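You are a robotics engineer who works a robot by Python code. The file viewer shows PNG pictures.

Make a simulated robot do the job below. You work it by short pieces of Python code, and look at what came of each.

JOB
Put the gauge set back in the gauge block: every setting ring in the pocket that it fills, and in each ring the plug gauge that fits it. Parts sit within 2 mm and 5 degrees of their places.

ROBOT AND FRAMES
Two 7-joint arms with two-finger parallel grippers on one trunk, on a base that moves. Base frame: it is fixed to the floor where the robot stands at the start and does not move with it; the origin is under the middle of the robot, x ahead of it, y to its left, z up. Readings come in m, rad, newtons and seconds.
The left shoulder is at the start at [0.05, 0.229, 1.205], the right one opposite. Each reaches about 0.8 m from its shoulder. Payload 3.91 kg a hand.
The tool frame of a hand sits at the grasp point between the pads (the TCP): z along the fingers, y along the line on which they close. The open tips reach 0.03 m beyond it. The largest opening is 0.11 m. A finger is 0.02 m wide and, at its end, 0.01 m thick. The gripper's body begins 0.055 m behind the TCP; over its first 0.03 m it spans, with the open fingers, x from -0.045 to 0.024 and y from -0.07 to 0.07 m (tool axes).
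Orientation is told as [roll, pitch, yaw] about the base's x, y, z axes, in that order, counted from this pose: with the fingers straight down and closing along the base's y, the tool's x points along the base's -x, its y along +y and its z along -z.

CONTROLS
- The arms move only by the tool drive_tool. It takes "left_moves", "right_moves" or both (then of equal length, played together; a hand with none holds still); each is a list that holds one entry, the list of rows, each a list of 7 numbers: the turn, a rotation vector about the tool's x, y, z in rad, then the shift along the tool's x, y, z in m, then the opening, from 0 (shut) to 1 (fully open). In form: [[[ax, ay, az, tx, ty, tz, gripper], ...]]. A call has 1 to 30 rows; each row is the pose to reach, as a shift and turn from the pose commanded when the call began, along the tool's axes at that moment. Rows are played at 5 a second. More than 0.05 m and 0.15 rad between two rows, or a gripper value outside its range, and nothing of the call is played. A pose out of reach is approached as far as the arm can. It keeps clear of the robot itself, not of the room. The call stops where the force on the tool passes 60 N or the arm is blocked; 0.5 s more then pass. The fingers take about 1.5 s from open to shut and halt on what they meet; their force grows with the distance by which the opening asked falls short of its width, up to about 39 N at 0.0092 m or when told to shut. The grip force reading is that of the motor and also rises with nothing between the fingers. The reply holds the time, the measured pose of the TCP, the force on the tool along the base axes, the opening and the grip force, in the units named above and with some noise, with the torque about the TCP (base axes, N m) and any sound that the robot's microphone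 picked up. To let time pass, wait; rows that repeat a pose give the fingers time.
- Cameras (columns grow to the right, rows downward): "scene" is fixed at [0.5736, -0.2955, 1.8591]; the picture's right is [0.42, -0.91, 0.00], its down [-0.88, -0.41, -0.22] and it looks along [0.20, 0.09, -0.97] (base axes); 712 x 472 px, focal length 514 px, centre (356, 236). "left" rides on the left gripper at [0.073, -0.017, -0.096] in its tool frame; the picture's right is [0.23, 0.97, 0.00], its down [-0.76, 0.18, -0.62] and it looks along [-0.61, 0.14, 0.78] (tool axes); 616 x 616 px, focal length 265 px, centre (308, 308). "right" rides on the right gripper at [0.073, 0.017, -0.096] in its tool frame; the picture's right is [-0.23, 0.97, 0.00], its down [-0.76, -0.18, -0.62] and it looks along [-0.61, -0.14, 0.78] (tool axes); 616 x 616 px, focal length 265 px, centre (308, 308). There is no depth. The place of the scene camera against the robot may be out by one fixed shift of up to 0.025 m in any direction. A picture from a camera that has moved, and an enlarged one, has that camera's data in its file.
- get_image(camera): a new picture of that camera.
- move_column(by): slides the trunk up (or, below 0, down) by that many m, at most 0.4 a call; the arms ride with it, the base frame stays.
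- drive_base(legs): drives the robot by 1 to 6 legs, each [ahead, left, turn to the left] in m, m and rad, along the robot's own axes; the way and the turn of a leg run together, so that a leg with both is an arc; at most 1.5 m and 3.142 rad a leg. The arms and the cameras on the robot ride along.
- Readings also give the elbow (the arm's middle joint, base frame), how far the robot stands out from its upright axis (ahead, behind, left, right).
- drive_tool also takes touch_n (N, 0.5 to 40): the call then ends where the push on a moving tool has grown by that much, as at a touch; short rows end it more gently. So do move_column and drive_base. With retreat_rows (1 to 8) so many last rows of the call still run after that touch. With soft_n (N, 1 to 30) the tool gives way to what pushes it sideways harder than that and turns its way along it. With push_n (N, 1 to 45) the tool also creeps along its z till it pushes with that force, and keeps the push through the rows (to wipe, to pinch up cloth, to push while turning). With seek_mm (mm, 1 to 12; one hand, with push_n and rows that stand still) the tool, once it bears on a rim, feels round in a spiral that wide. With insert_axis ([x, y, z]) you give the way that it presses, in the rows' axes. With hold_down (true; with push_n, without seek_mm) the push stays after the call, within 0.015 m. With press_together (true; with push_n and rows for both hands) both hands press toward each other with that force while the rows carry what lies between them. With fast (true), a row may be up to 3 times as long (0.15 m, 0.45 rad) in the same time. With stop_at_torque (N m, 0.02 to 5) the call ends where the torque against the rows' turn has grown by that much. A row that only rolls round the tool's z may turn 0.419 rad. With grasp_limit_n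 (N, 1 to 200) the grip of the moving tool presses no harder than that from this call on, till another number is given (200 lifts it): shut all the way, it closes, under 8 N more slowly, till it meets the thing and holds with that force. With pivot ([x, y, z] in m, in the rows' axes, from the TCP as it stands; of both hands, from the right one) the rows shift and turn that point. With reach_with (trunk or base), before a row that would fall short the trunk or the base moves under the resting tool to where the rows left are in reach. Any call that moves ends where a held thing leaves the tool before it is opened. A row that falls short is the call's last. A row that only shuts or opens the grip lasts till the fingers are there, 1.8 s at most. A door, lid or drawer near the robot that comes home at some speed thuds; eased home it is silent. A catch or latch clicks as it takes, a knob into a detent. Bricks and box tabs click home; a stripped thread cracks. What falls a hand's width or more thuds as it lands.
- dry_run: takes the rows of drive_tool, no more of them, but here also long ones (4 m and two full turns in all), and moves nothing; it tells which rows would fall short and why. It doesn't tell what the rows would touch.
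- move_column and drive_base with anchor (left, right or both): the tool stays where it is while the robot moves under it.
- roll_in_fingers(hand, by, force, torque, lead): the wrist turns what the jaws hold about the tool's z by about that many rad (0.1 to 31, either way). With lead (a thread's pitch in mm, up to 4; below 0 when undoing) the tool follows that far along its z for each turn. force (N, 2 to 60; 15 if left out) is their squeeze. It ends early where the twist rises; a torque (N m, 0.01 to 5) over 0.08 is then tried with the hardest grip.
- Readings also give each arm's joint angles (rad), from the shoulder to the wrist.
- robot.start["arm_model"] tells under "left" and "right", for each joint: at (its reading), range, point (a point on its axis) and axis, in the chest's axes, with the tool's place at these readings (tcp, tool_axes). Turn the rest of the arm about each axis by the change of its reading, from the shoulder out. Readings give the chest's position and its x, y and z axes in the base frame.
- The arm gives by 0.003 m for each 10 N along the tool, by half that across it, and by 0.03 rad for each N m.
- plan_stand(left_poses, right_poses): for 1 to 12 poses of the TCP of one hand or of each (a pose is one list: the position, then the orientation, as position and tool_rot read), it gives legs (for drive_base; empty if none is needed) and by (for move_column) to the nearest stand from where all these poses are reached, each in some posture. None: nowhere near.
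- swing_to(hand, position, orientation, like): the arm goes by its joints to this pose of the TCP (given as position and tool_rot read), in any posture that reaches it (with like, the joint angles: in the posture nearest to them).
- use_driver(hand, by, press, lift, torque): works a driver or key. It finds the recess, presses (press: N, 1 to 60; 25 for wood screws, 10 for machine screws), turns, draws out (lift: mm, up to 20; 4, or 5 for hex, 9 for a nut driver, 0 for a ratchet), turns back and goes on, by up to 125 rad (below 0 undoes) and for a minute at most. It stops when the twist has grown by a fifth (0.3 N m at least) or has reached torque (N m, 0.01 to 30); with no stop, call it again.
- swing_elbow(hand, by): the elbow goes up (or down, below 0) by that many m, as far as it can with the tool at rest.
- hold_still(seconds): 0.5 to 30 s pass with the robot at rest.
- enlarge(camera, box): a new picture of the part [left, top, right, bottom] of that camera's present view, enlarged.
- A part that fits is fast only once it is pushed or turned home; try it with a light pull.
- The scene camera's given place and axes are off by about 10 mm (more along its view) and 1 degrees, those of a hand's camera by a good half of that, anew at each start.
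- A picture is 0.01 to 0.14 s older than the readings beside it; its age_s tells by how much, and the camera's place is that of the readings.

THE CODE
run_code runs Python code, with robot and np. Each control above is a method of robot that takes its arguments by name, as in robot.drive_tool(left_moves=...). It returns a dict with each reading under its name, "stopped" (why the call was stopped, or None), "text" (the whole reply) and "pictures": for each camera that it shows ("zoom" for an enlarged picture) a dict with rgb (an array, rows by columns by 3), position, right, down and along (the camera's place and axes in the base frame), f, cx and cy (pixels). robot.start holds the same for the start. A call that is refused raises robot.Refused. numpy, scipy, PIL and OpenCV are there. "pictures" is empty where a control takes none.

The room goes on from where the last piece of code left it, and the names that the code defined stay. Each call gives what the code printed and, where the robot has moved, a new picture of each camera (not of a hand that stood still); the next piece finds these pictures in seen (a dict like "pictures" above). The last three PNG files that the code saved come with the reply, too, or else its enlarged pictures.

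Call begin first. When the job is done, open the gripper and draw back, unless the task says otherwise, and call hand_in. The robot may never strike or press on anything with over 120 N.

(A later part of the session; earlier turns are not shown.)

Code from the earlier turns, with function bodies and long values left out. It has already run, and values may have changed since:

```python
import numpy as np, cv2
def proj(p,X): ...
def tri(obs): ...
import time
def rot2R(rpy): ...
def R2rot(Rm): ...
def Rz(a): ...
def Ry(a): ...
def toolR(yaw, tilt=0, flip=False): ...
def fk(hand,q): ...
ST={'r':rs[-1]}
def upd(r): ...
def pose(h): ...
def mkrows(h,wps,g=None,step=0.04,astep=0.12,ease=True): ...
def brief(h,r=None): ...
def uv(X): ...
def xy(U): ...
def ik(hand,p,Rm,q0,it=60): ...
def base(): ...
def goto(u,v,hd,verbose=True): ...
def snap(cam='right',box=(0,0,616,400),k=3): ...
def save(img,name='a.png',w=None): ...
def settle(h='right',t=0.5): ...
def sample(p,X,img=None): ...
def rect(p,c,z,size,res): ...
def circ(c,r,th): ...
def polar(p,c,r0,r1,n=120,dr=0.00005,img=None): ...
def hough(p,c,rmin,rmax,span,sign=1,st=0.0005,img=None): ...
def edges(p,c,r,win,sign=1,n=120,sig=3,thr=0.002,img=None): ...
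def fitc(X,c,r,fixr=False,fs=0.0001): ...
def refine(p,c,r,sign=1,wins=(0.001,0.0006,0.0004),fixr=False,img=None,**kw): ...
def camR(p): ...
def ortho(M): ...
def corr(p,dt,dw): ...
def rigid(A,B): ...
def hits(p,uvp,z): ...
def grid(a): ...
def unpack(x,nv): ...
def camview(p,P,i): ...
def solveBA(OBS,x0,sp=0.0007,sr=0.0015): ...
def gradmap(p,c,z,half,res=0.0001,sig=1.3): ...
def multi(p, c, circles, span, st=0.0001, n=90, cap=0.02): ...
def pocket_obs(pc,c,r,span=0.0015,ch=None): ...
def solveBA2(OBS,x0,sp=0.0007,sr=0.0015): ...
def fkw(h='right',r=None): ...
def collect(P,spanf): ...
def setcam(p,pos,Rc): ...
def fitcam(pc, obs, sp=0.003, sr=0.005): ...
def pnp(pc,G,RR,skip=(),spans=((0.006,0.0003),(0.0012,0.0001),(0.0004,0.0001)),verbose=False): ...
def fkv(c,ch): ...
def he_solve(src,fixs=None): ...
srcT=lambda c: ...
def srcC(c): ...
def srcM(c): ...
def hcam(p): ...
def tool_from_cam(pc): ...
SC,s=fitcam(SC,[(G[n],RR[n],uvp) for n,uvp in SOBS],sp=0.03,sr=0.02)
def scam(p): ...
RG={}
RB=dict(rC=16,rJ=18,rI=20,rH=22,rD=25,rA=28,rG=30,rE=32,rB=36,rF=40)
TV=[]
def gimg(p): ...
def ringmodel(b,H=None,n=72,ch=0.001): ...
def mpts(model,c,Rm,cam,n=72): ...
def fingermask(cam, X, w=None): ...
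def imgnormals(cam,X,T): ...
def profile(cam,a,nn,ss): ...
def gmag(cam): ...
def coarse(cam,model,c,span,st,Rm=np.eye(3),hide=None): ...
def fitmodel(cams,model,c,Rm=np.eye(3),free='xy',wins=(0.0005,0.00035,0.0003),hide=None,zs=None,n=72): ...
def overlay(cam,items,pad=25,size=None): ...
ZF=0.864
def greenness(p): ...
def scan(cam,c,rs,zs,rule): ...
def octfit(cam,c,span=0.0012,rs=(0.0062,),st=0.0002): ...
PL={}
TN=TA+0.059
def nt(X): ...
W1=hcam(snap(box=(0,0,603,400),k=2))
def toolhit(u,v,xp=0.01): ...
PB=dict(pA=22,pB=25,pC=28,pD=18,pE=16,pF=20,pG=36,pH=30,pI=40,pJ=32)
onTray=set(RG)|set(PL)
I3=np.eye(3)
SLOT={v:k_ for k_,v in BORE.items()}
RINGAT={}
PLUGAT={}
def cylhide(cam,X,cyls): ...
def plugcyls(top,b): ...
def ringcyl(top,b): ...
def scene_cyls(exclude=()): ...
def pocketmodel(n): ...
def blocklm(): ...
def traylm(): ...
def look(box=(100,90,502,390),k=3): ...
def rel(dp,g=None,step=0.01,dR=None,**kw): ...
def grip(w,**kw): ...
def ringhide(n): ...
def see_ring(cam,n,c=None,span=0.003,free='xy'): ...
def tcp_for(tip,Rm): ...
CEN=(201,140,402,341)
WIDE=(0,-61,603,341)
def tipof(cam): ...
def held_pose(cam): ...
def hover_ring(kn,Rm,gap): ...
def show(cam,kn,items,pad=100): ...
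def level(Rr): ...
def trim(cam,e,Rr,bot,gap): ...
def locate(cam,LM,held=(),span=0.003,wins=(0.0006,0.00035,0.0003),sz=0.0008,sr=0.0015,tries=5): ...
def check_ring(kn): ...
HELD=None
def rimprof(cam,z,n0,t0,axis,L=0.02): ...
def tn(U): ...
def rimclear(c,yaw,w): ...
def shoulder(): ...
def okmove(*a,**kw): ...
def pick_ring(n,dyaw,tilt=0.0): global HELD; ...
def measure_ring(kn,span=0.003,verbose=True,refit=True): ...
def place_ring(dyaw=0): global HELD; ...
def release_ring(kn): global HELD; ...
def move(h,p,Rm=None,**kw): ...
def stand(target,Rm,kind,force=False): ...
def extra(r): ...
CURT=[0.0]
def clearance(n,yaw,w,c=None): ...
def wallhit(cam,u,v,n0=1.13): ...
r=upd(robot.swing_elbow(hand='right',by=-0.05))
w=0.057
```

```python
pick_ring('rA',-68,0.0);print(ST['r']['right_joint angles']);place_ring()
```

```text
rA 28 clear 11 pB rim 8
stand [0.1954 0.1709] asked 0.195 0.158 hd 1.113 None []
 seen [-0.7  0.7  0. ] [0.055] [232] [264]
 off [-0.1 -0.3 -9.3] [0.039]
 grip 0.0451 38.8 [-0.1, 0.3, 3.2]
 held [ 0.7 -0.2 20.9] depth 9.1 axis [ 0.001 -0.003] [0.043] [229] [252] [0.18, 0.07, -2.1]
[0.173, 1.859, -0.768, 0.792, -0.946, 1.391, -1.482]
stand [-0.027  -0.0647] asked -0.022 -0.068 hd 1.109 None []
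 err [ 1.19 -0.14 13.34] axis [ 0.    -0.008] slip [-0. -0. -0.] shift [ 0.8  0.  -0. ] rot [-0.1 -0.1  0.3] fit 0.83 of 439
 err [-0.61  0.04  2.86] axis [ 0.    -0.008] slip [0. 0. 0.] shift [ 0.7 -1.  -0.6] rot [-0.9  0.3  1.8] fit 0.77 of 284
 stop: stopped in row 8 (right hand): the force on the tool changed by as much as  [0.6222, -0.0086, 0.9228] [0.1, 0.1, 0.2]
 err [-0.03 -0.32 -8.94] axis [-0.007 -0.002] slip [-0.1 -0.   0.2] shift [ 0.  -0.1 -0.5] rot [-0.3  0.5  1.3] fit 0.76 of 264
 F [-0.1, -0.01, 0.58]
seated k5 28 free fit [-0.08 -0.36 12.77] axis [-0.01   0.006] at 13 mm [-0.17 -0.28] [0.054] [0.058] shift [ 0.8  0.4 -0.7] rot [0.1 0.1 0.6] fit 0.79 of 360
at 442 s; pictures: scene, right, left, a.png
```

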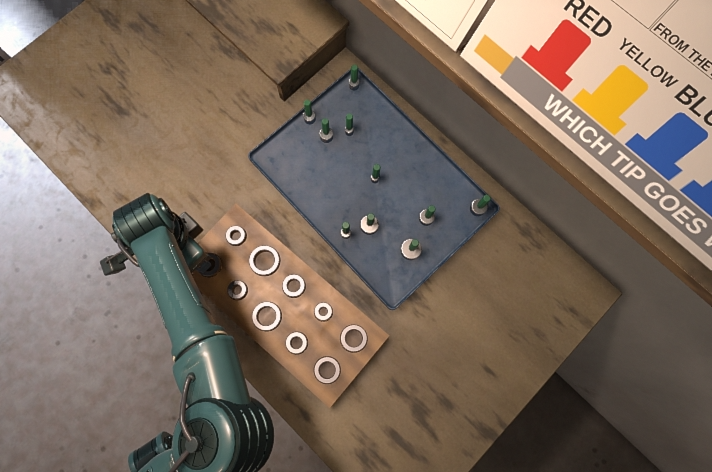

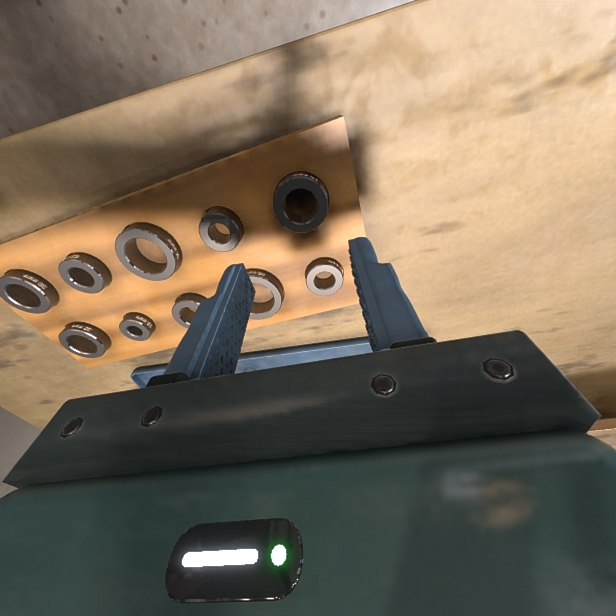

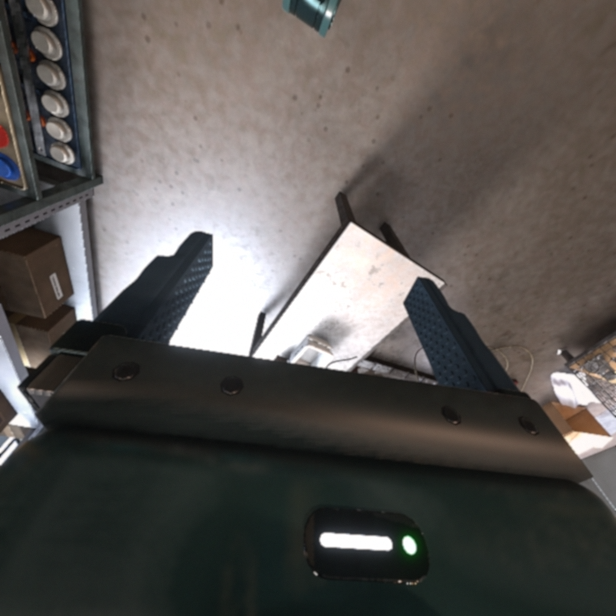

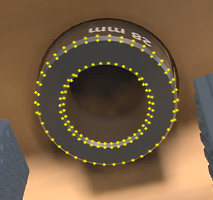

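```python
for n in PL:
    c=PL[n]['c'].copy();c[2]=ZF
    rs_=np.arange(0.006,0.022,0.0001);zs_=np.arange(0.012,0.028,0.0005)
    top=scan(SC,c,rs_,zs_,'near');i,j=np.unravel_index(top.argmax(),top.shape)
    bot=scan(SC,c,rs_,[0.001],'bot')[:,0]
    print(n,PB[n],'top edge',round(rs_[i]*2000,1),round(zs_[j]*1000,1),'bottom',round(rs_[bot.argmax()]*2000,1))
ZC=1.06
p=pose('right')[0];okmove([p[0],p[1],ZC])
n='pG';c=PL[n]['c']
def plugyaw(n,pref=0.0):
    a=PL[n]['a'];d=(a-(TN+pref)+np.pi/8)%(np.pi/4)-np.pi/8;return TN+pref+d
Rg=toolR(plugyaw(n,-0.15));print(np.degrees(plugyaw(n,-0.15)-TN))
stand(c,Rg,'pick');okmove([c[0],c[1],ZC],Rg,g=0.03/0.11);okmove(tcp_for(c+[0,0,0.008],Rg),Rg,step=0.015)
settle();cam=hcam(snap(box=(246,190,348,292),k=6))
save(np.clip(255*(cam['rgb']/255.)**0.7,0,255).astype(np.uint8))
```

```text
pA 22 top edge 19.6 16.0 bottom 23.2
pB 25 top edge 22.0 15.0 bottom 26.2
pC 28 top edge 28.2 18.5 bottom 13.6
pD 18 top edge 18.4 19.0 bottom 18.4
pE 16 top edge 16.2 17.5 bottom 17.6
pF 20 top edge 19.6 17.5 bottom 12.6
pG 36 top edge 35.4 17.0 bottom 28.4
pH 30 top edge 30.6 19.0 bottom 20.4
pI 40 top edge 39.8 18.5 bottom 32.8
pJ 32 top edge 31.8 18.5 bottom 19.4
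-0.748618083604341
stand [ 0.1317 -0.1327] asked 0.136 -0.132 hd 1.134 None []
at 450 s; pictures: scene, right, left, a.png
```

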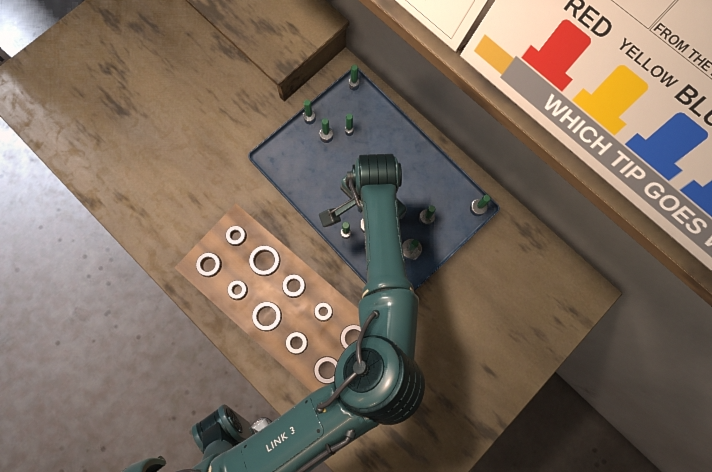

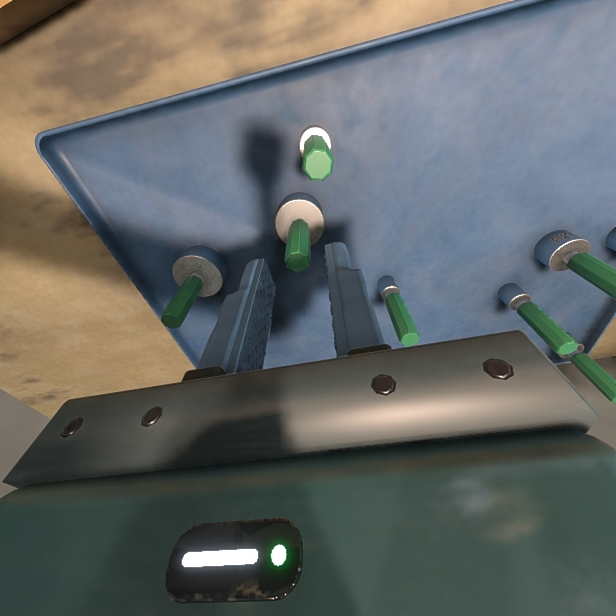

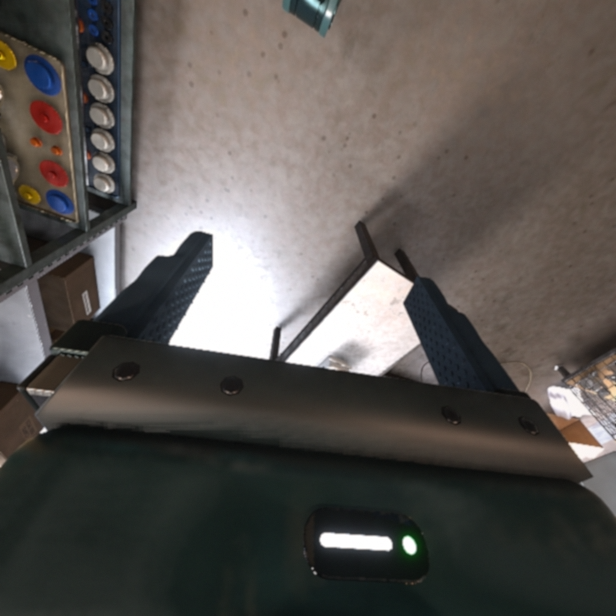

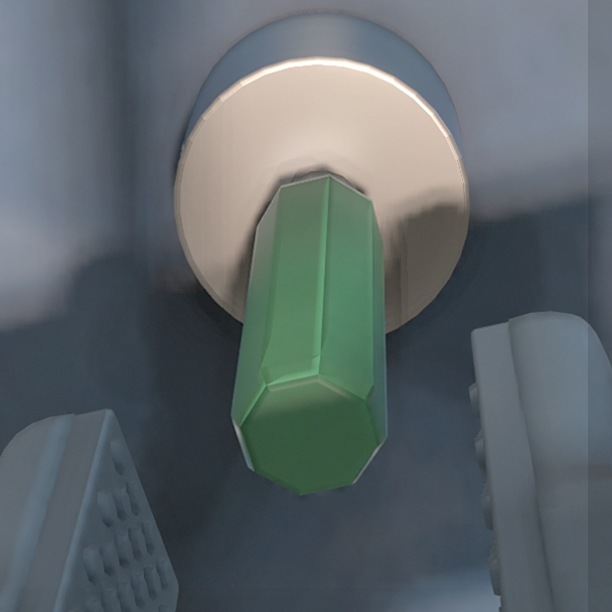

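```python
camG=cam
def octpts(a0,ap,dz,nper=5):
    an=np.repeat(a0+np.arange(8)*np.pi/4,nper);t=np.tile(np.linspace(-0.3,0.3,nper),8)
    e=np.stack([np.cos(an),np.sin(an),0*an],1);tg=np.stack([-np.sin(an),np.cos(an),0*an],1)
    return ap*e+ap*t[:,None]*tg+[0,0,dz],tg,e
def escore(cam,X,T):
    a,nn=imgnormals(cam,X,T);g=profile(cam,a,nn,np.arange(-3,3.01,0.25))[:,12];return np.nanmean(np.sqrt(g))
def silpts(cam,c,Rm,a0,ap,z0,z1,n=14):
    an=a0+np.pi/8+np.arange(8)*np.pi/4;V=ap/np.cos(np.pi/8)*np.stack([np.cos(an),np.sin(an),0*an],1)
    v=Rm.T@(cam['position']-c);d=V[:,:2]-v[:2];ang=np.arctan2(d[:,0]*-v[1]-d[:,1]*-v[0],d@-v[:2])
    zs=np.linspace(z0,z1,n);P_=np.vstack([V[i]+np.outer(zs,[0,0,1]) for i in (ang.argmax(),ang.argmin())])
    return P_,np.tile([0,0,1.],(len(P_),1))
from scipy.optimize import differential_evolution as de
def obj(x,cam,b,c0,a00):
    c=c0+[x[0],x[1],0];a0=a00+x[2];ap=x[3];v=cam['position']-c
    P1,T1,e=octpts(a0,ap,-x[4]);m=e@v<0
    P2,T2=silpts(cam,c,I3,a0,ap,-0.045,-0.005)
    P3,T3,_=mpts([(x[5],-x[6],'all')],c,I3,cam);h=~cylhide(cam,c+P3,[(c,0.0075,c[2]-0.054,c[2])])
    return -(escore(cam,c+P1[m],T1[m])+escore(cam,c+P2,T2)+escore(cam,c+P3[h],T3[h]))
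t=time.time()
for cam_,n in ((camG,'pG'),(W1,'pI'),(W1,'pH'),(TV[0],'pI')):
    b=PB[n]
    s=de(obj,[(-0.002,0.002),(-0.002,0.002),(-0.1,0.1),(0.006,0.007),(0.0003,0.0015),(b/2000-0.001,b/2000+0.0002),(0.054,0.059)],args=(cam_,b,PL[n]['c'],PL[n]['a']),maxiter=40,popsize=14,seed=1,tol=1e-4,polish=False)
    print(n,(s.x*1000).round(2),s.fun,time.time()-t)
    c=PL[n]['c']+[s.x[0],s.x[1],0]
    zs_=np.arange(0.068,0.078,0.0002);print('  bottom',zs_[scan(cam_,c,[s.x[5]],-zs_,'bot')[0].argmax()])
u0=proj(W1,PL['pI']['c']-[0,0,0.045]).astype(int)
save(cv2.resize(np.clip(255*(W1['rgb'][u0[1]-80:u0[1]+120,max(0,u0[0]-80):u0[0]+80][::-1,::-1]/255.)**0.7,0,255).astype(np.uint8),None,fx=2.5,fy=2.5,interpolation=cv2.INTER_CUBIC))
```

```text
pG [ 0.06 -0.03 12.41  7.    0.46 18.11 54.98] -1.339979960753213 12.136330604553223
  bottom 0.07380000000000017
pI [ 1.26 -1.59 76.62  6.96  0.4  20.06 56.55] -1.1538869720945355 22.58923316001892
  bottom 0.07520000000000021
pH [ 1.42 -0.77 37.64  6.9   0.3  15.03 56.61] -1.1060732604139858 35.456053256988525
  bottom 0.07520000000000021
pI [ 0.54 -1.59 20.98  6.8   0.62 20.16 56.52] -1.305011573834163 45.64431858062744
  bottom 0.0750000000000002
at 450 s; pictures: a.png
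```

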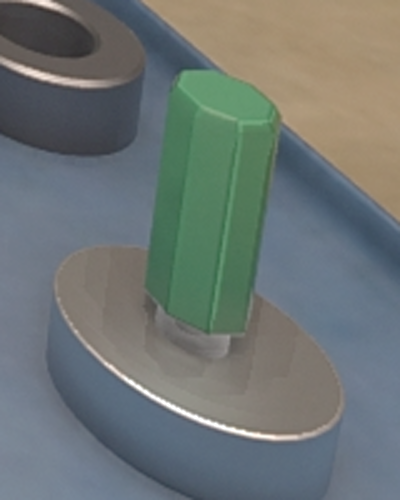

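```python
LMall=[(ringmodel(RB[n])[:4],RG[n]['c'],n) for n in RG]
_on=set(onTray);onTray=set(RG)|set(PL)
HV=[locate(c_,LMall,span=0.002) for c_ in (W1,TV[0],TV[1],TV[2])];print([h['loc'] for h in HV])
def handlehide(n_):
    return lambda Pl,cam,c,Rm: cylhide(cam,c+Pl@Rm.T,[(c,0.008,c[2]+0.005,c[2]+0.06)]+scene_cyls((n_,)))
for n in PL:
    b=PB[n];best=[]
    for r_ in np.arange(b/2000-0.0012,b/2000+0.0006,0.0002):
        m=[(r_,0,'all')];c=np.r_[PL[n]['c'][:2],0.882]
        cams=[SC]+[h for h in HV if 30<proj(h,c)[0]<h['rgb'].shape[1]-30 and proj(h,c)[1]>30 and not fingermask(h,c[None])[0]]
        c=coarse(SC,m,c,0.0015,0.0002,hide=handlehide(n))
        c,_,info=fitmodel(cams,m,c,free='xyz',hide=handlehide(n),wins=(0.0008,0.0005,0.0003))
        sc_=0
        for cm in cams:
            P3,T3,_=mpts(m,c,I3,cm);h=~handlehide(n)(P3,cm,c,I3)
            if h.sum()>5: sc_+=np.nan_to_num(escore(cm,c+P3[h],T3[h]))
        best.append((sc_,r_,c,len(cams)))
    s_,r_,c,nc=max(best,key=lambda o:o[0]);PL[n]['d']=c
    print(n,b,'dia',round(r_*2000,1),c,'vs top',np.round((c-PL[n]['c'])[:2]*1000,1),nc)
onTray=_on
```

```text
Traceback (most recent call last):
  File "code58", line 4, in <module>
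    HV=[locate(c_,LMall,span=0.002) for c_ in (W1,TV[0],TV[1],TV[2])];print([h['loc'] for h in HV])
        ~~~~~~^^^^^^^^^^^^^^^^^^^^^
  File "code39", line 11, in locate
    X,T=np.vstack(Xs),np.vstack(Ts)
        ~~~~~~~~~^^^^
ValueError: need at least one array to concatenate
at 450 s; pictures: none, as the robot has not moved
```

```python
HV=[locate(c_,LMall,span=0.002) for c_ in (TV[0],TV[1],TV[2])];print([h['loc'] for h in HV])
def handlehide(n_):
    return lambda Pl,cam,c,Rm: cylhide(cam,c+Pl@Rm.T,[(c,0.008,c[2]+0.005,c[2]+0.06)]+scene_cyls((n_,)))
for n in PL:
    b=PB[n];best=[]
    for r_ in np.arange(b/2000-0.0012,b/2000+0.0007,0.0002):
        m=[(r_,0,'all')];c=np.r_[PL[n]['c'][:2],0.882]
        cams=[SC]+[h for h in HV if 30<proj(h,c)[0]<h['rgb'].shape[1]-30 and proj(h,c)[1]>30 and not fingermask(h,c[None])[0]]
        c=coarse(SC,m,c,0.0015,0.0002,hide=handlehide(n))
        try: c,_,info=fitmodel(cams,m,c,free='xyz',hide=handlehide(n),wins=(0.0008,0.0005,0.0003))
        except Exception as ex: continue
        sc_=0
        for cm in cams:
            P3,T3,_=mpts(m,c,I3,cm);h=~handlehide(n)(P3,cm,c,I3)
            if h.sum()>5: sc_+=np.nan_to_num(escore(cm,c+P3[h],T3[h]))
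        best.append((sc_,r_,c,len(cams)))
    s_,r_,c,nc=max(best,key=lambda o:o[0]);PL[n]['d']=c
    print(n,b,'dia',round(r_*2000,1),c,'vs top',np.round((c-PL[n]['c'])[:2]*1000,1),nc)
onTray=_on;print(onTray)
```

```text
['shift [ 0.4 -0.1  0.1] rot [0.7 0.6 0.1] fit 0.77 of 520', 'shift [0.  0.1 0.2] rot [1.1 1.8 0.3] fit 0.76 of 992', 'shift [-0.  0.  0.] rot [-0.4 -0.8  0.1] fit 0.70 of 585']
pA 22 dia 22.4 [ 1.1023 -0.0931  0.8835] vs top [-0.1 -0.9] 3
pB 25 dia 25.0 [ 0.9908 -0.0414  0.8835] vs top [ 0.1 -1.2] 3
pC 28 dia 28.0 [ 0.9699 -0.0914  0.8835] vs top [-0.8 -0. ] 4
pD 18 dia 17.6 [ 0.9998 -0.1301  0.8833] vs top [-0.6  0.3] 2
pE 16 dia 13.6 [ 0.9258 -0.2237  0.8828] vs top [-1.9 -0.1] 3
pF 20 dia 19.6 [ 0.7962 -0.2193  0.8835] vs top [-0.4 -0.5] 4
pG 36 dia 36.0 [ 0.8317 -0.2552  0.8837] vs top [-0.4 -0.4] 4
pH 30 dia 30.0 [ 0.8958 -0.3533  0.8836] vs top [-0.5  0.5] 4
pI 40 dia 40.0 [ 0.8214 -0.3513  0.8836] vs top [-0.3 -0.3] 4
pJ 32 dia 32.0 [ 0.9605 -0.4405  0.8833] vs top [-0.3 -0.2] 3
{'pB', 'pJ', 'pE', 'pC', 'pF', 'pD', 'pI', 'pG', 'pA', 'pH'}
at 450 s; pictures: none, as the robot has not moved
```

```python
_mpts=mpts
def mpts(model,c,Rm,cam,n=72):
    Ps=[];Ts=[];Is=[]
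    for i,m in enumerate(model):
        if callable(m): P_,T_=m(c,Rm,cam)
        else: P_,T_,_=_mpts([m],c,Rm,cam,n)
        Ps.append(P_);Ts.append(T_);Is.append(np.full(len(P_),i))
    return np.vstack(Ps),np.vstack(Ts),np.concatenate(Is)
ZD=0.8835;HT=0.0565;HB=0.0195;AP=0.0069
def plugmodel(b,a0,top=True,bot=True):
    def foct(c,Rm,cam):
        P_,T_,e=octpts(a0,AP,HT-0.001);m=e@(Rm.T@(cam['position']-c))<0;return P_[m],T_[m]
    def fsil(c,Rm,cam): return silpts(cam,c,Rm,a0,AP,0.010,0.052)
    m=[(b/2000,0,'all'),fsil]
    if top: m.append(foct)
    if bot: m.append((b/2000,-HB+0.0008,'bot'))
    return m
def plughide(excl):
    def h(Pl,cam,c,Rm):
        X=c+Pl@Rm.T;return ((Pl[:,2]<0.001)&cylhide(cam,X,[(c,0.008,c[2]+0.006,c[2]+HT)]))|cylhide(cam,X,scene_cyls(excl))
    return h
def plugcyls(D,b): return [(D,0.0078,D[2]+0.001,D[2]+HT),(D,b/2000+0.0003,D[2]-HB,D[2]+0.0005)]
for n in PL:
    PL[n]['top']=PL[n]['c'].copy()
    d=PL[n]['d'] if n!='pE' else PL[n]['top']-[0.0005,0.0002,0]
    PL[n]['c']=np.r_[d[:2],ZD]
def see_plug(cam,n,c,span=0.003,free='xy',ang=False):
    a0=PL[n]['a'];hd=plughide((n,))
    if span: c=coarse(cam,plugmodel(PB[n],a0),c,span,0.0002,hide=hd)
    c,_,info=fitmodel(cam,plugmodel(PB[n],a0),c,free=free,hide=hd,zs=0.001)
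    if ang:
        aa=a0+np.arange(-0.2,0.2,0.02);v=cam['position']-c;sc_=[]
        for a in aa:
            P1,T1,e=octpts(a,AP,HT-0.001);m=e@v<0;P2,T2,_=octpts(a,AP-0.001,HT);sc_.append(escore(cam,c+P1[m],T1[m])+escore(cam,c+P2,T2))
        info['da']=round(float(np.degrees(aa[np.argmax(sc_)]-a0)),1)
    return c,info
def padof(cam):
    t,Rt=tool_from_cam(cam);return t+Rt[:,2]*0.015
ZG=0.922  # height of the pad point on the handle
def pick_plug(n,pref=-0.15,tilt=0.0):
    global HELD
    b=PB[n];yaw=plugyaw(n,pref);Rg=toolR(yaw,tilt);c=PL[n]['c'];w=0.028
    print(n,b,'yaw',round(np.degrees(yaw-TN)))
    at=lambda c,z: np.r_[c[:2],z]-Rg[:,2]*0.015
    stand(at(c,ZG),Rg,'pick')
    okmove(np.r_[at(c,ZG)[:2],ZC],Rg,g=w/0.11)
    okmove(at(c,0.985),Rg,step=0.02);okmove(at(c,0.967),Rg,step=0.006)
    for it in range(3):
        cam=look(CEN);c,info=see_plug(cam,n,c,ang=(it==0));d=np.r_[c[:2],ZG]-padof(cam)
        print(' off',np.round(d*1000,1),'moved',np.round((c-PL[n]['c'])*1000,1),info.get('da'),info['med'],info['n'],info['of'])
        assert info['med'][0]<0.15
        if np.linalg.norm(d[:2])<0.002: break
        rel([d[0],d[1],0],step=0.005)
    r=rel(d+[0,0,0.004],step=0.006,touch_n=4);assert not r['stopped']
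    for it in range(3):
        cam=look(CEN);c,info=see_plug(cam,n,c,span=0.002);d=np.r_[c[:2],ZG]-padof(cam);dl=d@cam['RT']
        print(' off',np.round(d*1000,1),info['med'])
        if it and abs(dl[1])<0.0007 and np.linalg.norm(d)<0.002: break
        rel(d,step=0.004)
    grip(0.018);r=grip(0);print(' grip',r['right_width'],r['right_finger_force'],r['right_contact_force'])
    assert 0.0105<r['right_width']<0.0155
    cam=look(CEN);c1,info=see_plug(cam,n,c,span=0.0015);t0=(c1-cam['T'])@cam['RT'];R0_=cam['RT'].T
    rel([0,0,0.025],step=0.005);onTray.discard(n)
    cam=look(CEN);HELD=dict(n=n,b=b,t=t0,R=R0_,tilt=tilt,a=PL[n]['a'],yaw=yaw)
    c2,Rr=held_pose(cam);m=plugmodel(b,PL[n]['a'])
    c3,R3,info=fitmodel(cam,m,c2,Rr,free='xyt',hide=plughide(()),wins=(0.0007,0.0005,0.00035,0.0003))
    print(' held',np.round(t0*1000,1),'refit',np.round((c3-c2)*1000,2),'axis',Rr[:2,2].round(3),R3[:2,2].round(3),info['med'],info['n'],info['of'],info['bias'],ST['r']['right_mean force'])
    save(overlay(cam,[(m,c3,R3)],pad=40,size=300))
    assert np.linalg.norm(c3-c2)<0.001
    p=pose('right')[0];okmove([p[0],p[1],ZC],step=0.025)
p=pose('right')[0];okmove([p[0],p[1],1.02])
pick_plug('pG')
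```

```text
pG 36 yaw -1
 off [  0.1  -0.1 -45.6] moved [-0.3 -0.1  0. ] -0.0 [0.048] [91] [127]
 off [-1.2  0.6 -4.2] [0.062]
 off [-0.2 -0.9  1.4] [0.059]
 off [0.2 0.6 1. ] [0.077]
 grip 0.0134 39.3 [0.2, 0.9, -1.3]
 held [-0.3 -0.1 54.2] refit [-0.04  0.03  0.  ] axis [0.    0.002] [-0.006  0.005] [0.05] [69] [71] [[-0.05, 0.1, -0.04, 0.03]] [-0.1, 0.47, -1.43]
at 467 s; pictures: scene, right, a.png
```

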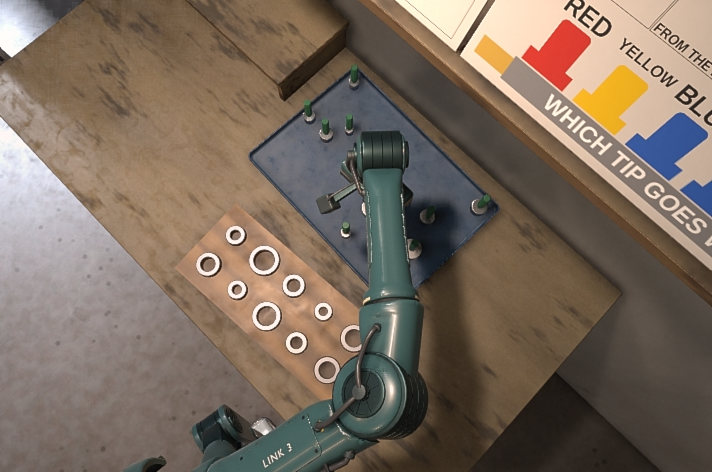

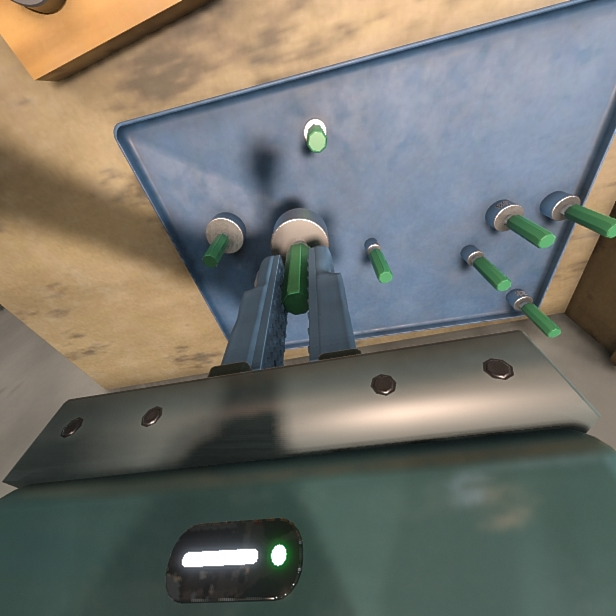

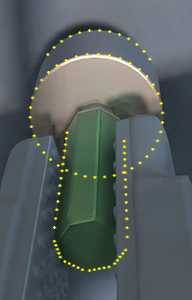

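```python
def measure_plug(kn,span=0.003,refit=True):
    cam=look(WIDE);b=HELD['b'];slip=np.zeros(3);c,Rr=held_pose(cam);ax=None
    if refit:
        c3,R3,info=fitmodel(cam,plugmodel(b,HELD['a'],bot=(refit==1)),c,Rr,free='xyt',hide=plughide((('r',kn),)),wins=(0.0007,0.0005,0.00035,0.0003))
        slip=c3-c;ax=R3[:2,2].round(3)
    cam=locate(cam,blocklm(),held=plugcyls(c,b),span=span)
    c,Rr=held_pose(cam);bot=c-Rr[:,2]*HB;e=bot-RINGAT[kn]
    print(' err',np.round(e*1000,2),'axis',Rr[:2,2].round(3),ax,'slip',np.round(slip[:2]*1000,1),cam['loc'])
    assert np.linalg.norm(slip)<0.001,'slipped'
    return cam,e,c,Rr
def hover_plug(dyaw=0):
    b=HELD['b'];kn=SLOT[b];Rm=toolR(TN+np.radians(dyaw),HELD['tilt'])
    tg=RINGAT[kn]+[0,0,HB+0.012]-Rm@HELD['t']
    stand(tg,Rm,'place')
    okmove([tg[0],tg[1],ZC],Rm);okmove(tg+[0,0,0.02],Rm,step=0.025);okmove(tg,Rm,step=0.008)
    cam,e,c,Rr=measure_plug(kn);assert cam['score']>0.5
    for it in range(5):
        dR=level(Rr) if np.linalg.norm(Rr[:2,2])>0.008 and it<2 else I3
        t,Rt=tool_from_cam(cam);bot=c-Rr[:,2]*HB
        rel((-e+[0,0,0.003])*(1 if it==0 else 0.8)+((bot-t)-dR@(bot-t)),dR=dR,step=0.004)
        cam,e,c,Rr=measure_plug(kn,span=0.002,refit=False);assert cam['score']>0.5
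        if np.linalg.norm(e[:2])<0.0006: break
    save(overlay(cam,[(plugmodel(b,HELD['a']),c,Rr),(ringmodel(b)[:4],RINGAT[kn],I3)],pad=40,size=300))
    return kn,e
kn,e=hover_plug()
```

```text
stand [-0.0123 -0.2149] asked -0.013 -0.22 hd 1.134 None []
 err [-0.13  1.06 11.03] axis [ 0.002 -0.001] [-0.004  0.002] slip [-0.1 -0. ] shift [-0.1 -0.2  0.4] rot [0.3 0.7 0.1] fit 0.78 of 1356
 err [-0.69 -0.26  3.4 ] axis [ 0.002 -0.001] None slip [0. 0.] shift [0.8 0.2 0.1] rot [0.2 1.  0.4] fit 0.77 of 1297
 err [0.31 0.18 2.65] axis [ 0.002 -0.001] None slip [0. 0.] shift [-0.6 -0.4  0.4] rot [ 0.9  0.7 -0.1] fit 0.78 of 1315
at 477 s; pictures: scene, right, left, a.png
```

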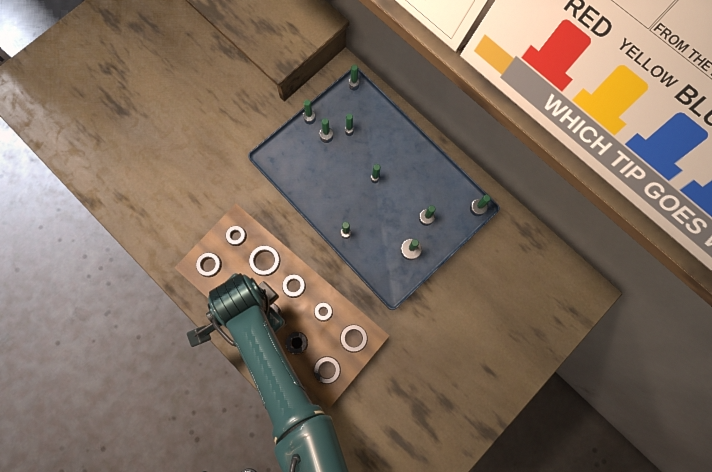

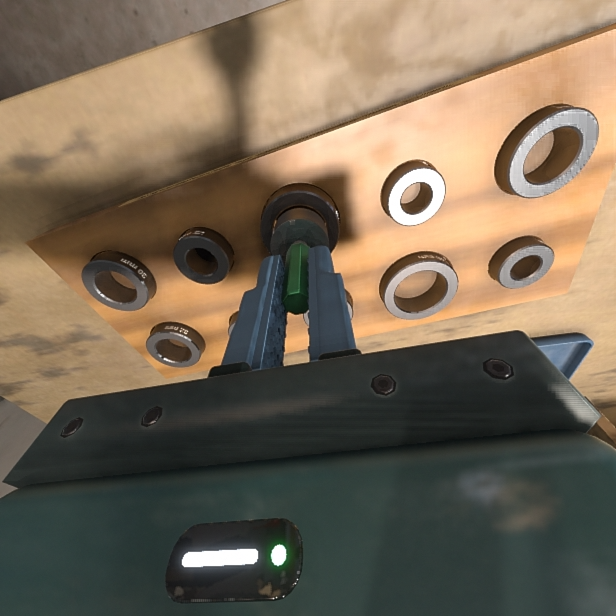

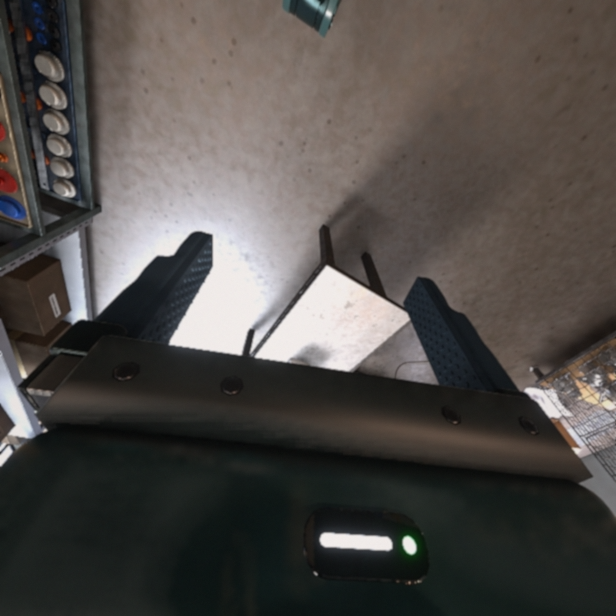

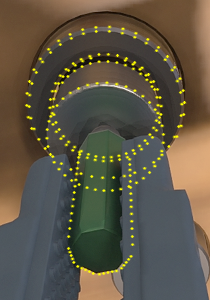

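```python
r=rel([-e[0]*0.5,-e[1]*0.5,-e[2]-0.0245],step=0.0015,ease=False,touch_n=5);print(brief('right')[:160])
cam,e,c,Rr=measure_plug(kn,span=0.002,refit=False);print(ST['r']['right_mean force'],ST['r']['right_moment'])
save(overlay(cam,[(plugmodel(HELD['b'],HELD['a'],bot=False),c,Rr),(ringmodel(HELD['b'])[:2],RINGAT[kn],I3)],pad=40,size=400))
```

```text
t=481.0 p=[0.5829, -0.1559, 0.9531] rot=[0.0, 0.003, -0.336] F=[0.4, 0.1, 1.6] w=0.0134 gf=39.1 stop=None
 err [  0.31  -0.06 -21.95] axis [ 0.001 -0.   ] None slip [0. 0.] shift [-0.5  0.3  0.3] rot [ 0.2  1.7 -0.6] fit 0.73 of 1085
[-0.62, -0.13, 1.28] [0.0, -0.01, -0.02]
at 482 s; pictures: scene, right, a.png
```

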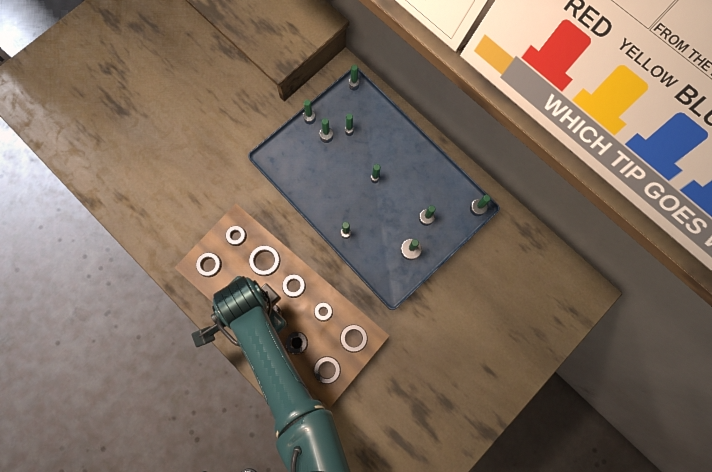

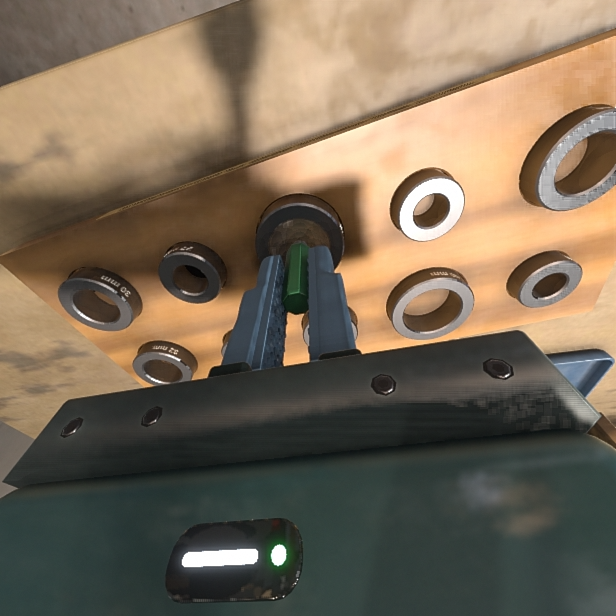

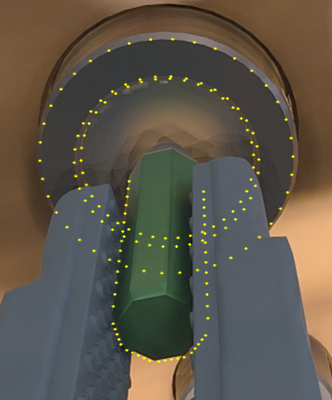

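```python
PLUGA={}
def release_plug(kn):
    global HELD
    b=HELD['b'];Rw=pose('right')[1]@HELD['R'];a=HELD['a']+np.arctan2(Rw[1,0],Rw[0,0])
    grip(0.028);r=rel([0,0,0.045],step=0.006);HELD=None
    D=RINGAT[kn]+[0,0,-0.0025];PLUGAT[kn]=D;PLUGA[kn]=a
    cam=look(WIDE);cam=locate(cam,blocklm(),span=0.002)
    m=plugmodel(b,a,bot=False)[1:]
    c,_,info=fitmodel(cam,m,D,free='xyz',wins=(0.0008,0.0005,0.0003))
    print('seated plug',kn,b,'vs ring',np.round((c-D)*1000,2),info['med'],info['n'],info['of'],cam['loc'])
    save(overlay(cam,[(m,D,I3),(ringmodel(b)[:2],RINGAT[kn],I3)],pad=30,size=250))
    p=pose('right')[0];okmove([p[0],p[1],ZC],step=0.03)
def place_plug(dyaw=0):
    kn,e=hover_plug(dyaw)
    r=rel([-e[0]*0.5,-e[1]*0.5,-e[2]-0.0245],step=0.0015,ease=False,touch_n=5)
    cam,e,c,Rr=measure_plug(kn,span=0.002,refit=False);print(' F',ST['r']['right_mean force'])
    assert e[2]<-0.0205,'not down'
    release_plug(kn)
release_plug(kn)
pick_plug('pI');place_plug()
```

```text
seated plug k7 36 vs ring [-0.4   0.42  0.29] [0.037] [44] [48] shift [0.4 0.5 0.2] rot [ 0.4  1.3 -1.3] fit 0.76 of 1472
pI 40 yaw -3
stand [ 0.1582 -0.2267] asked 0.158 -0.226 hd 1.136 None []
 off [  0.9  -0.3 -45.1] moved [ 0.1 -0.1  0. ] -0.0 [0.069] [101] [127]
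 off [-0.8  0.7 -3.6] [0.076]
 off [0.3 0.4 0.4] [0.076]
 grip 0.0135 38.4 [-0.2, 0.5, 0.5]
 held [ 0.  -0.1 53.2] refit [-0.08 -0.01  0.  ] axis [0.    0.001] [-0.014  0.005] [0.083] [70] [76] [[-0.09, 0.1, -0.04, 0.05]] [-0.09, -0.28, -2.14]
 err [ 1.38 -1.89 13.76] axis [0.003 0.006] [-0.    -0.005] slip [ 0.  -0.1] shift [-0.1 -0.2 -0.3] rot [1.8 0.9 0.7] fit 0.70 of 1625
 err [-0.68  0.21  2.71] axis [0.003 0.006] None slip [0. 0.] shift [ 0.9 -0.4  0.2] rot [0.6 0.2 0. ] fit 0.68 of 1545
 err [0.39 0.62 2.9 ] axis [0.003 0.006] None slip [0. 0.] shift [0.4 0.1 0.5] rot [ 2.   0.8 -0.2] fit 0.68 of 1558
 err [-0.46  0.2   3.13] axis [0.003 0.006] None slip [0. 0.] shift [-0.6 -0.   0.3] rot [ 1.5  1.1 -0.3] fit 0.69 of 1561
 stop: stopped in row 19 (right hand): the force on the tool changed by as much as [0.6756, -0.1011, 0.9528] [-0.3, -0.1, -2.1]
 err [  0.1   -0.22 -21.17] axis [0.004 0.006] None slip [0. 0.] shift [-0.8 -0.7  0.2] rot [ 1.6  1.5 -1.5] fit 0.63 of 1292
 F [0.19, 0.41, -2.02]
seated plug k1 40 vs ring [-0.6   0.41  0.95] [0.025] [47] [48] shift [ 0.  -0.7  0.9] rot [-0.1  1.4  0.5] fit 0.65 of 1676
at 523 s; pictures: scene, right, left, a.png
```

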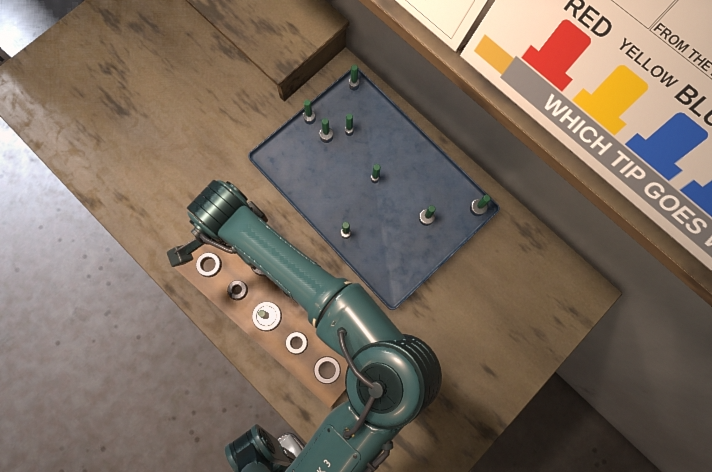

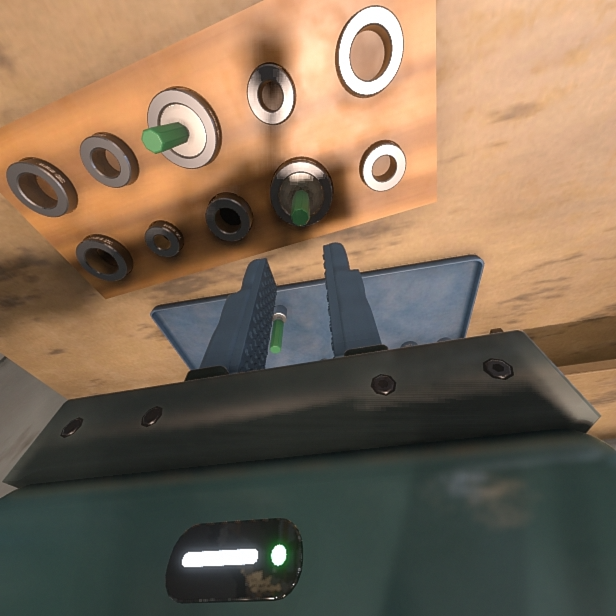

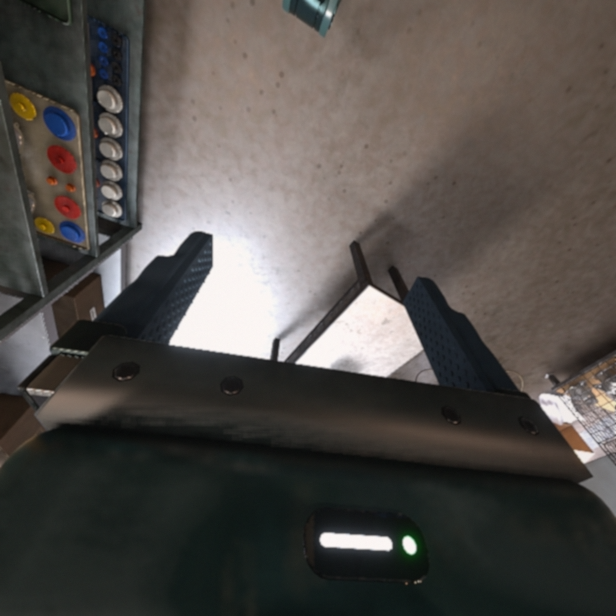

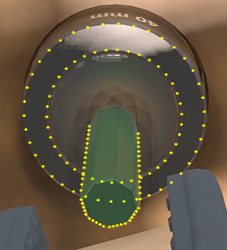

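```python
pick_plug('pF');place_plug()
pick_plug('pH');place_plug()
```

```text
pF 20 yaw -21
 off [ -0.7   0.5 -46.1] moved [ 0.  -0.6  0. ] 3.4 [0.075] [73] [118]
 off [ 0.3 -0.5 -3.6] [0.07]
 off [-0.5 -0.3 -0.4] [0.06]
 grip 0.0134 38.7 [0.0, -0.6, -0.1]
 held [ 0.2 -0.5 53.9] refit [0.04 0.02 0.  ] axis [0.    0.001] [-0.002  0.004] [0.023] [70] [76] [[-0.01, 0.06, -0.01, 0.02]] [0.25, 0.22, -1.1]
 err [ 0.82  0.29 11.93] axis [ 0.006 -0.003] [ 0.002 -0.004] slip [ 0.1 -0. ] shift [1.  0.2 0.3] rot [1.  1.9 1. ] fit 0.67 of 1208
 err [-1.1  -0.53  2.56] axis [ 0.005 -0.003] None slip [0. 0.] shift [-0.4 -0.1 -0.6] rot [-0.6  1.8 -0.5] fit 0.67 of 1182
 err [0.34 0.34 2.44] axis [ 0.006 -0.004] None slip [0. 0.] shift [-0.2 -0.3 -1. ] rot [-0.1  1.7 -0.3] fit 0.67 of 1186
 err [  0.58   0.29 -23.16] axis [ 0.004 -0.004] None slip [0. 0.] shift [ 1.1 -0.5 -1. ] rot [ 0.1  2.4 -0.3] fit 0.58 of 983
 F [0.41, 0.01, 2.65]
seated plug k0 20 vs ring [ 1.24 -0.16 -3.29] [0.048] [38] [48] shift [ 1.6 -0.4 -0.2] rot [-0.6  1.4  0.3] fit 0.65 of 1219
pH 30 yaw -26
stand [ 0.1959 -0.1573] asked 0.195 -0.154 hd 1.131 None []
 off [ -0.4   0.5 -45.7] moved [ 0.4 -0.6  0. ] 2.3 [0.058] [99] [125]
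 off [ 0.3  0.  -3.5] [0.067]
 off [0.1 0.5 0.6] [0.075]
 grip 0.0134 38.9 [-1.1, 0.3, 0.1]
 held [ 0.3 -0.2 53. ] refit [-0.03 -0.02  0.  ] axis [0.002 0.001] [-0.     0.008] [0.066] [64] [73] [[-0.07, 0.13, -0.09, 0.05]] [-0.47, 0.02, -1.06]
stand [ 0.0048 -0.3674] asked -0.002 -0.372 hd 1.133 None []
 err [-1.84 -1.22 12.26] axis [ 0.004 -0.006] [-0.003 -0.007] slip [-0.1 -0. ] shift [ 0.   0.5 -0.8] rot [-1.  -0.9 -0.3] fit 0.81 of 884
 err [0.49 0.36 3.35] axis [ 0.004 -0.006] None slip [0. 0.] shift [-0.2 -0.3 -0.5] rot [-2.  -0.9 -0.2] fit 0.79 of 862
 err [0.58 0.36 3.59] axis [ 0.003 -0.006] None slip [0. 0.] shift [-0.2 -0.3 -0.4] rot [-2.  -1.1 -0.2] fit 0.79 of 863
 err [-0.04  0.02  2.73] axis [ 0.003 -0.005] None slip [0. 0.] shift [-0.6  1.1 -0. ] rot [-1.6 -0.3 -1. ] fit 0.79 of 854
 stop: stopped in row 19 (right hand): the force on the tool changed by as much as [0.5426, -0.302, 0.9524] [-0.2, -0.6, -0.2]
 err [ -0.56   0.52 -21.44] axis [ 0.003 -0.005] None slip [0. 0.] shift [-0.7  0.6 -0.2] rot [-2.7 -1.3  0. ] fit 0.70 of 643
 F [0.28, 0.27, 0.16]
seated plug k9 30 vs ring [-1.37  1.03  0.32] [0.057] [43] [48] shift [-1.1 -0.5  0.8] rot [-1.6 -1.1 -0.7] fit 0.72 of 1026
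at 597 s; pictures: scene, right, left, a.png
```

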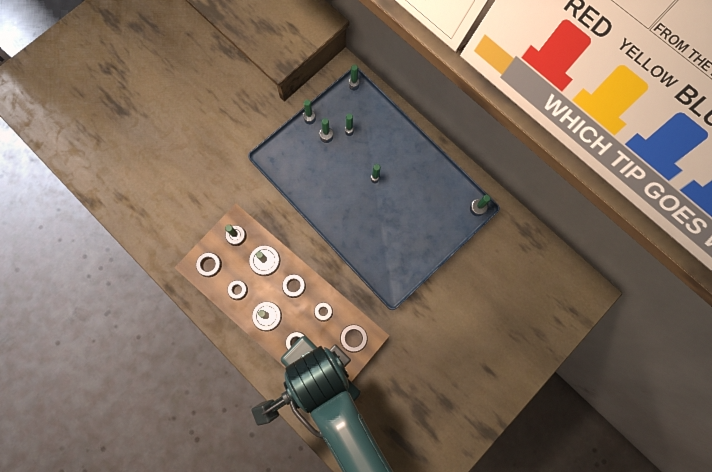

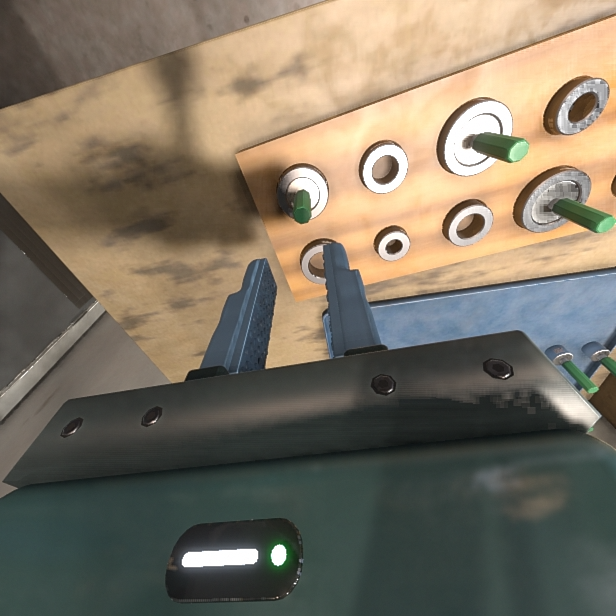

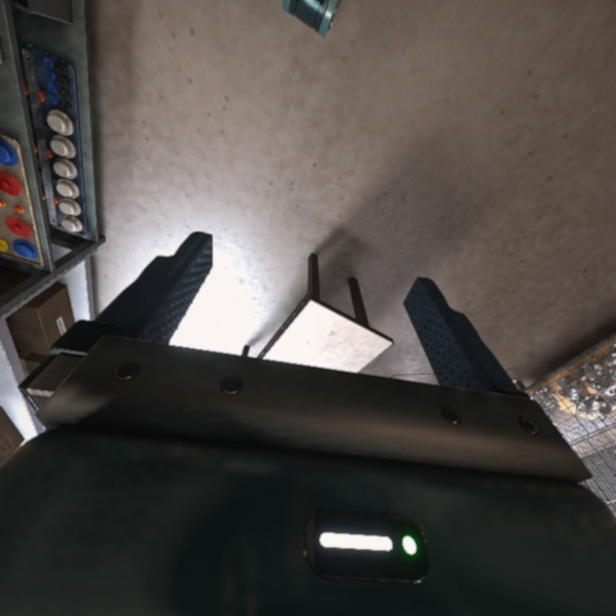

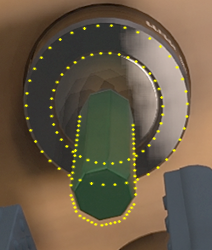

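```python
pick_plug('pE');place_plug()
pick_plug('pC');place_plug()
```

```text
pE 16 yaw -21
stand [ 0.191 -0.074] asked 0.195 -0.071 hd 1.124 None []
 off [ -1.1   1.3 -45.9] moved [-0.6 -0.1  0. ] 1.1 [0.05] [86] [108]
 off [-0.2 -0.1 -4.6] [0.067]
 off [-0.2  0.   1.2] [0.08]
 grip 0.0127 39.4 [-1.0, -1.2, 0.7]
 held [ 0.2 -0.1 52.3] refit [-0.04  0.13  0.  ] axis [0.002 0.001] [-0.005  0.011] [0.035] [61] [69] [[-0.04, 0.07, -0.02, 0.01]] [0.33, 0.15, -0.4]
stand [ 0.0713 -0.2894] asked 0.069 -0.29 hd 1.129 None []
 err [-0.87  0.28 12.54] axis [-0.001 -0.012] [-0.006 -0.004] slip [-0.2 -0. ] shift [-0.6  0.2 -0.5] rot [ 0.5 -0.9 -0.1] fit 0.57 of 1190
 err [0.18 0.6  2.6 ] axis [ 0.003 -0.001] None slip [0. 0.] shift [-0.5 -0.3 -0.2] rot [ 1.2 -1.6  0.5] fit 0.56 of 1141
 err [0.15 0.66 2.63] axis [ 0.004 -0.001] None slip [0. 0.] shift [-0.4 -0.3 -0.1] rot [ 1.2 -1.5  0.5] fit 0.55 of 1142
 err [-0.33 -0.71  2.48] axis [ 0.003 -0.001] None slip [0. 0.] shift [-0.7 -0.6 -0.1] rot [ 1.4 -1.6  1.6] fit 0.55 of 1135
 err [-0.33 -0.69  2.41] axis [ 0.004 -0.001] None slip [0. 0.] shift [-0.6 -0.6 -0.1] rot [ 1.4 -1.2  1.5] fit 0.55 of 1135
 err [-0.8   0.64  3.64] axis [ 0.003 -0.001] None slip [0. 0.] shift [-1.  -0.8  0.2] rot [ 0.6 -2.2  1.4] fit 0.56 of 1145
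 err [  0.14   0.14 -21.79] axis [ 0.001 -0.   ] None slip [0. 0.] shift [-0.5 -0.1  0.1] rot [-0.  -3.5  0.1] fit 0.55 of 1024
 F [-1.19, -0.56, 4.06]
seated plug k3 16 vs ring [-1.14  0.81  1.04] [0.034] [43] [48] shift [-0.4 -0.4  0.7] rot [ 2.1 -1.5  0.8] fit 0.55 of 1175
pC 28 yaw -13
stand [0.1926 0.066 ] asked 0.195 0.068 hd 1.131 None []
 off [  0.3  -0.1 -45.4] moved [-0.1  0.4  0. ] -10.3 [0.063] [90] [126]
 off [-0.4  0.1 -4.9] [0.07]
 off [-0.1  0.4  0.7] [0.064]
 grip 0.0134 38.9 [1.0, 0.0, 0.8]
 held [ 0.4 -0.3 52.9] refit [0.04 0.11 0.  ] axis [ 0.001 -0.   ] [-0.002  0.006] [0.024] [71] [73] [[-0.01, 0.19, -0.01, 0.0]] [0.17, -0.07, -0.95]
stand [-0.0219 -0.0639] asked -0.023 -0.068 hd 1.129 None []
 err [-0.39 -1.22 12.47] axis [0.006 0.002] [-0.     0.006] slip [-0.1  0.1] shift [-0.1 -0.3  0. ] rot [ 0.5 -0.4 -0.3] fit 0.68 of 707
 err [ 0.65 -0.21  3.05] axis [0.007 0.001] None slip [0. 0.] shift [-0.6 -0.3  0.3] rot [ 1.3 -1.  -0.1] fit 0.68 of 665
 err [ 0.73 -0.24  3.09] axis [0.006 0.002] None slip [0. 0.] shift [-0.6 -0.3  0.2] rot [ 1.3 -0.6 -0.2] fit 0.66 of 666
 err [-0.56  0.22  3.14] axis [0.005 0.002] None slip [0. 0.] shift [ 1.  -0.1  0.2] rot [ 1.4 -0.5 -0. ] fit 0.69 of 634
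 err [-0.66  0.29  3.15] axis [0.006 0.001] None slip [0. 0.] shift [ 1.  -0.1  0.3] rot [ 1.4 -0.9  0.1] fit 0.70 of 630
 err [0.4  0.56 2.89] axis [0.006 0.002] None slip [0. 0.] shift [-0.2 -0.2 -0.3] rot [-0.3  0.2 -1. ] fit 0.68 of 659
 err [  0.37   0.69 -21.5 ] axis [ 0.007 -0.005] None slip [0. 0.] shift [-0.5 -0.1 -0.2] rot [1.6 1.1 1.3] fit 0.54 of 506
 F [0.09, -0.41, 2.4]
seated plug k5 28 vs ring [ 0.84  0.08 -2.13] [0.028] [36] [48] shift [-0.3 -0.2  0.2] rot [0.2 0.3 0.3] fit 0.55 of 805
at 679 s; pictures: scene, right, left, a.png
```

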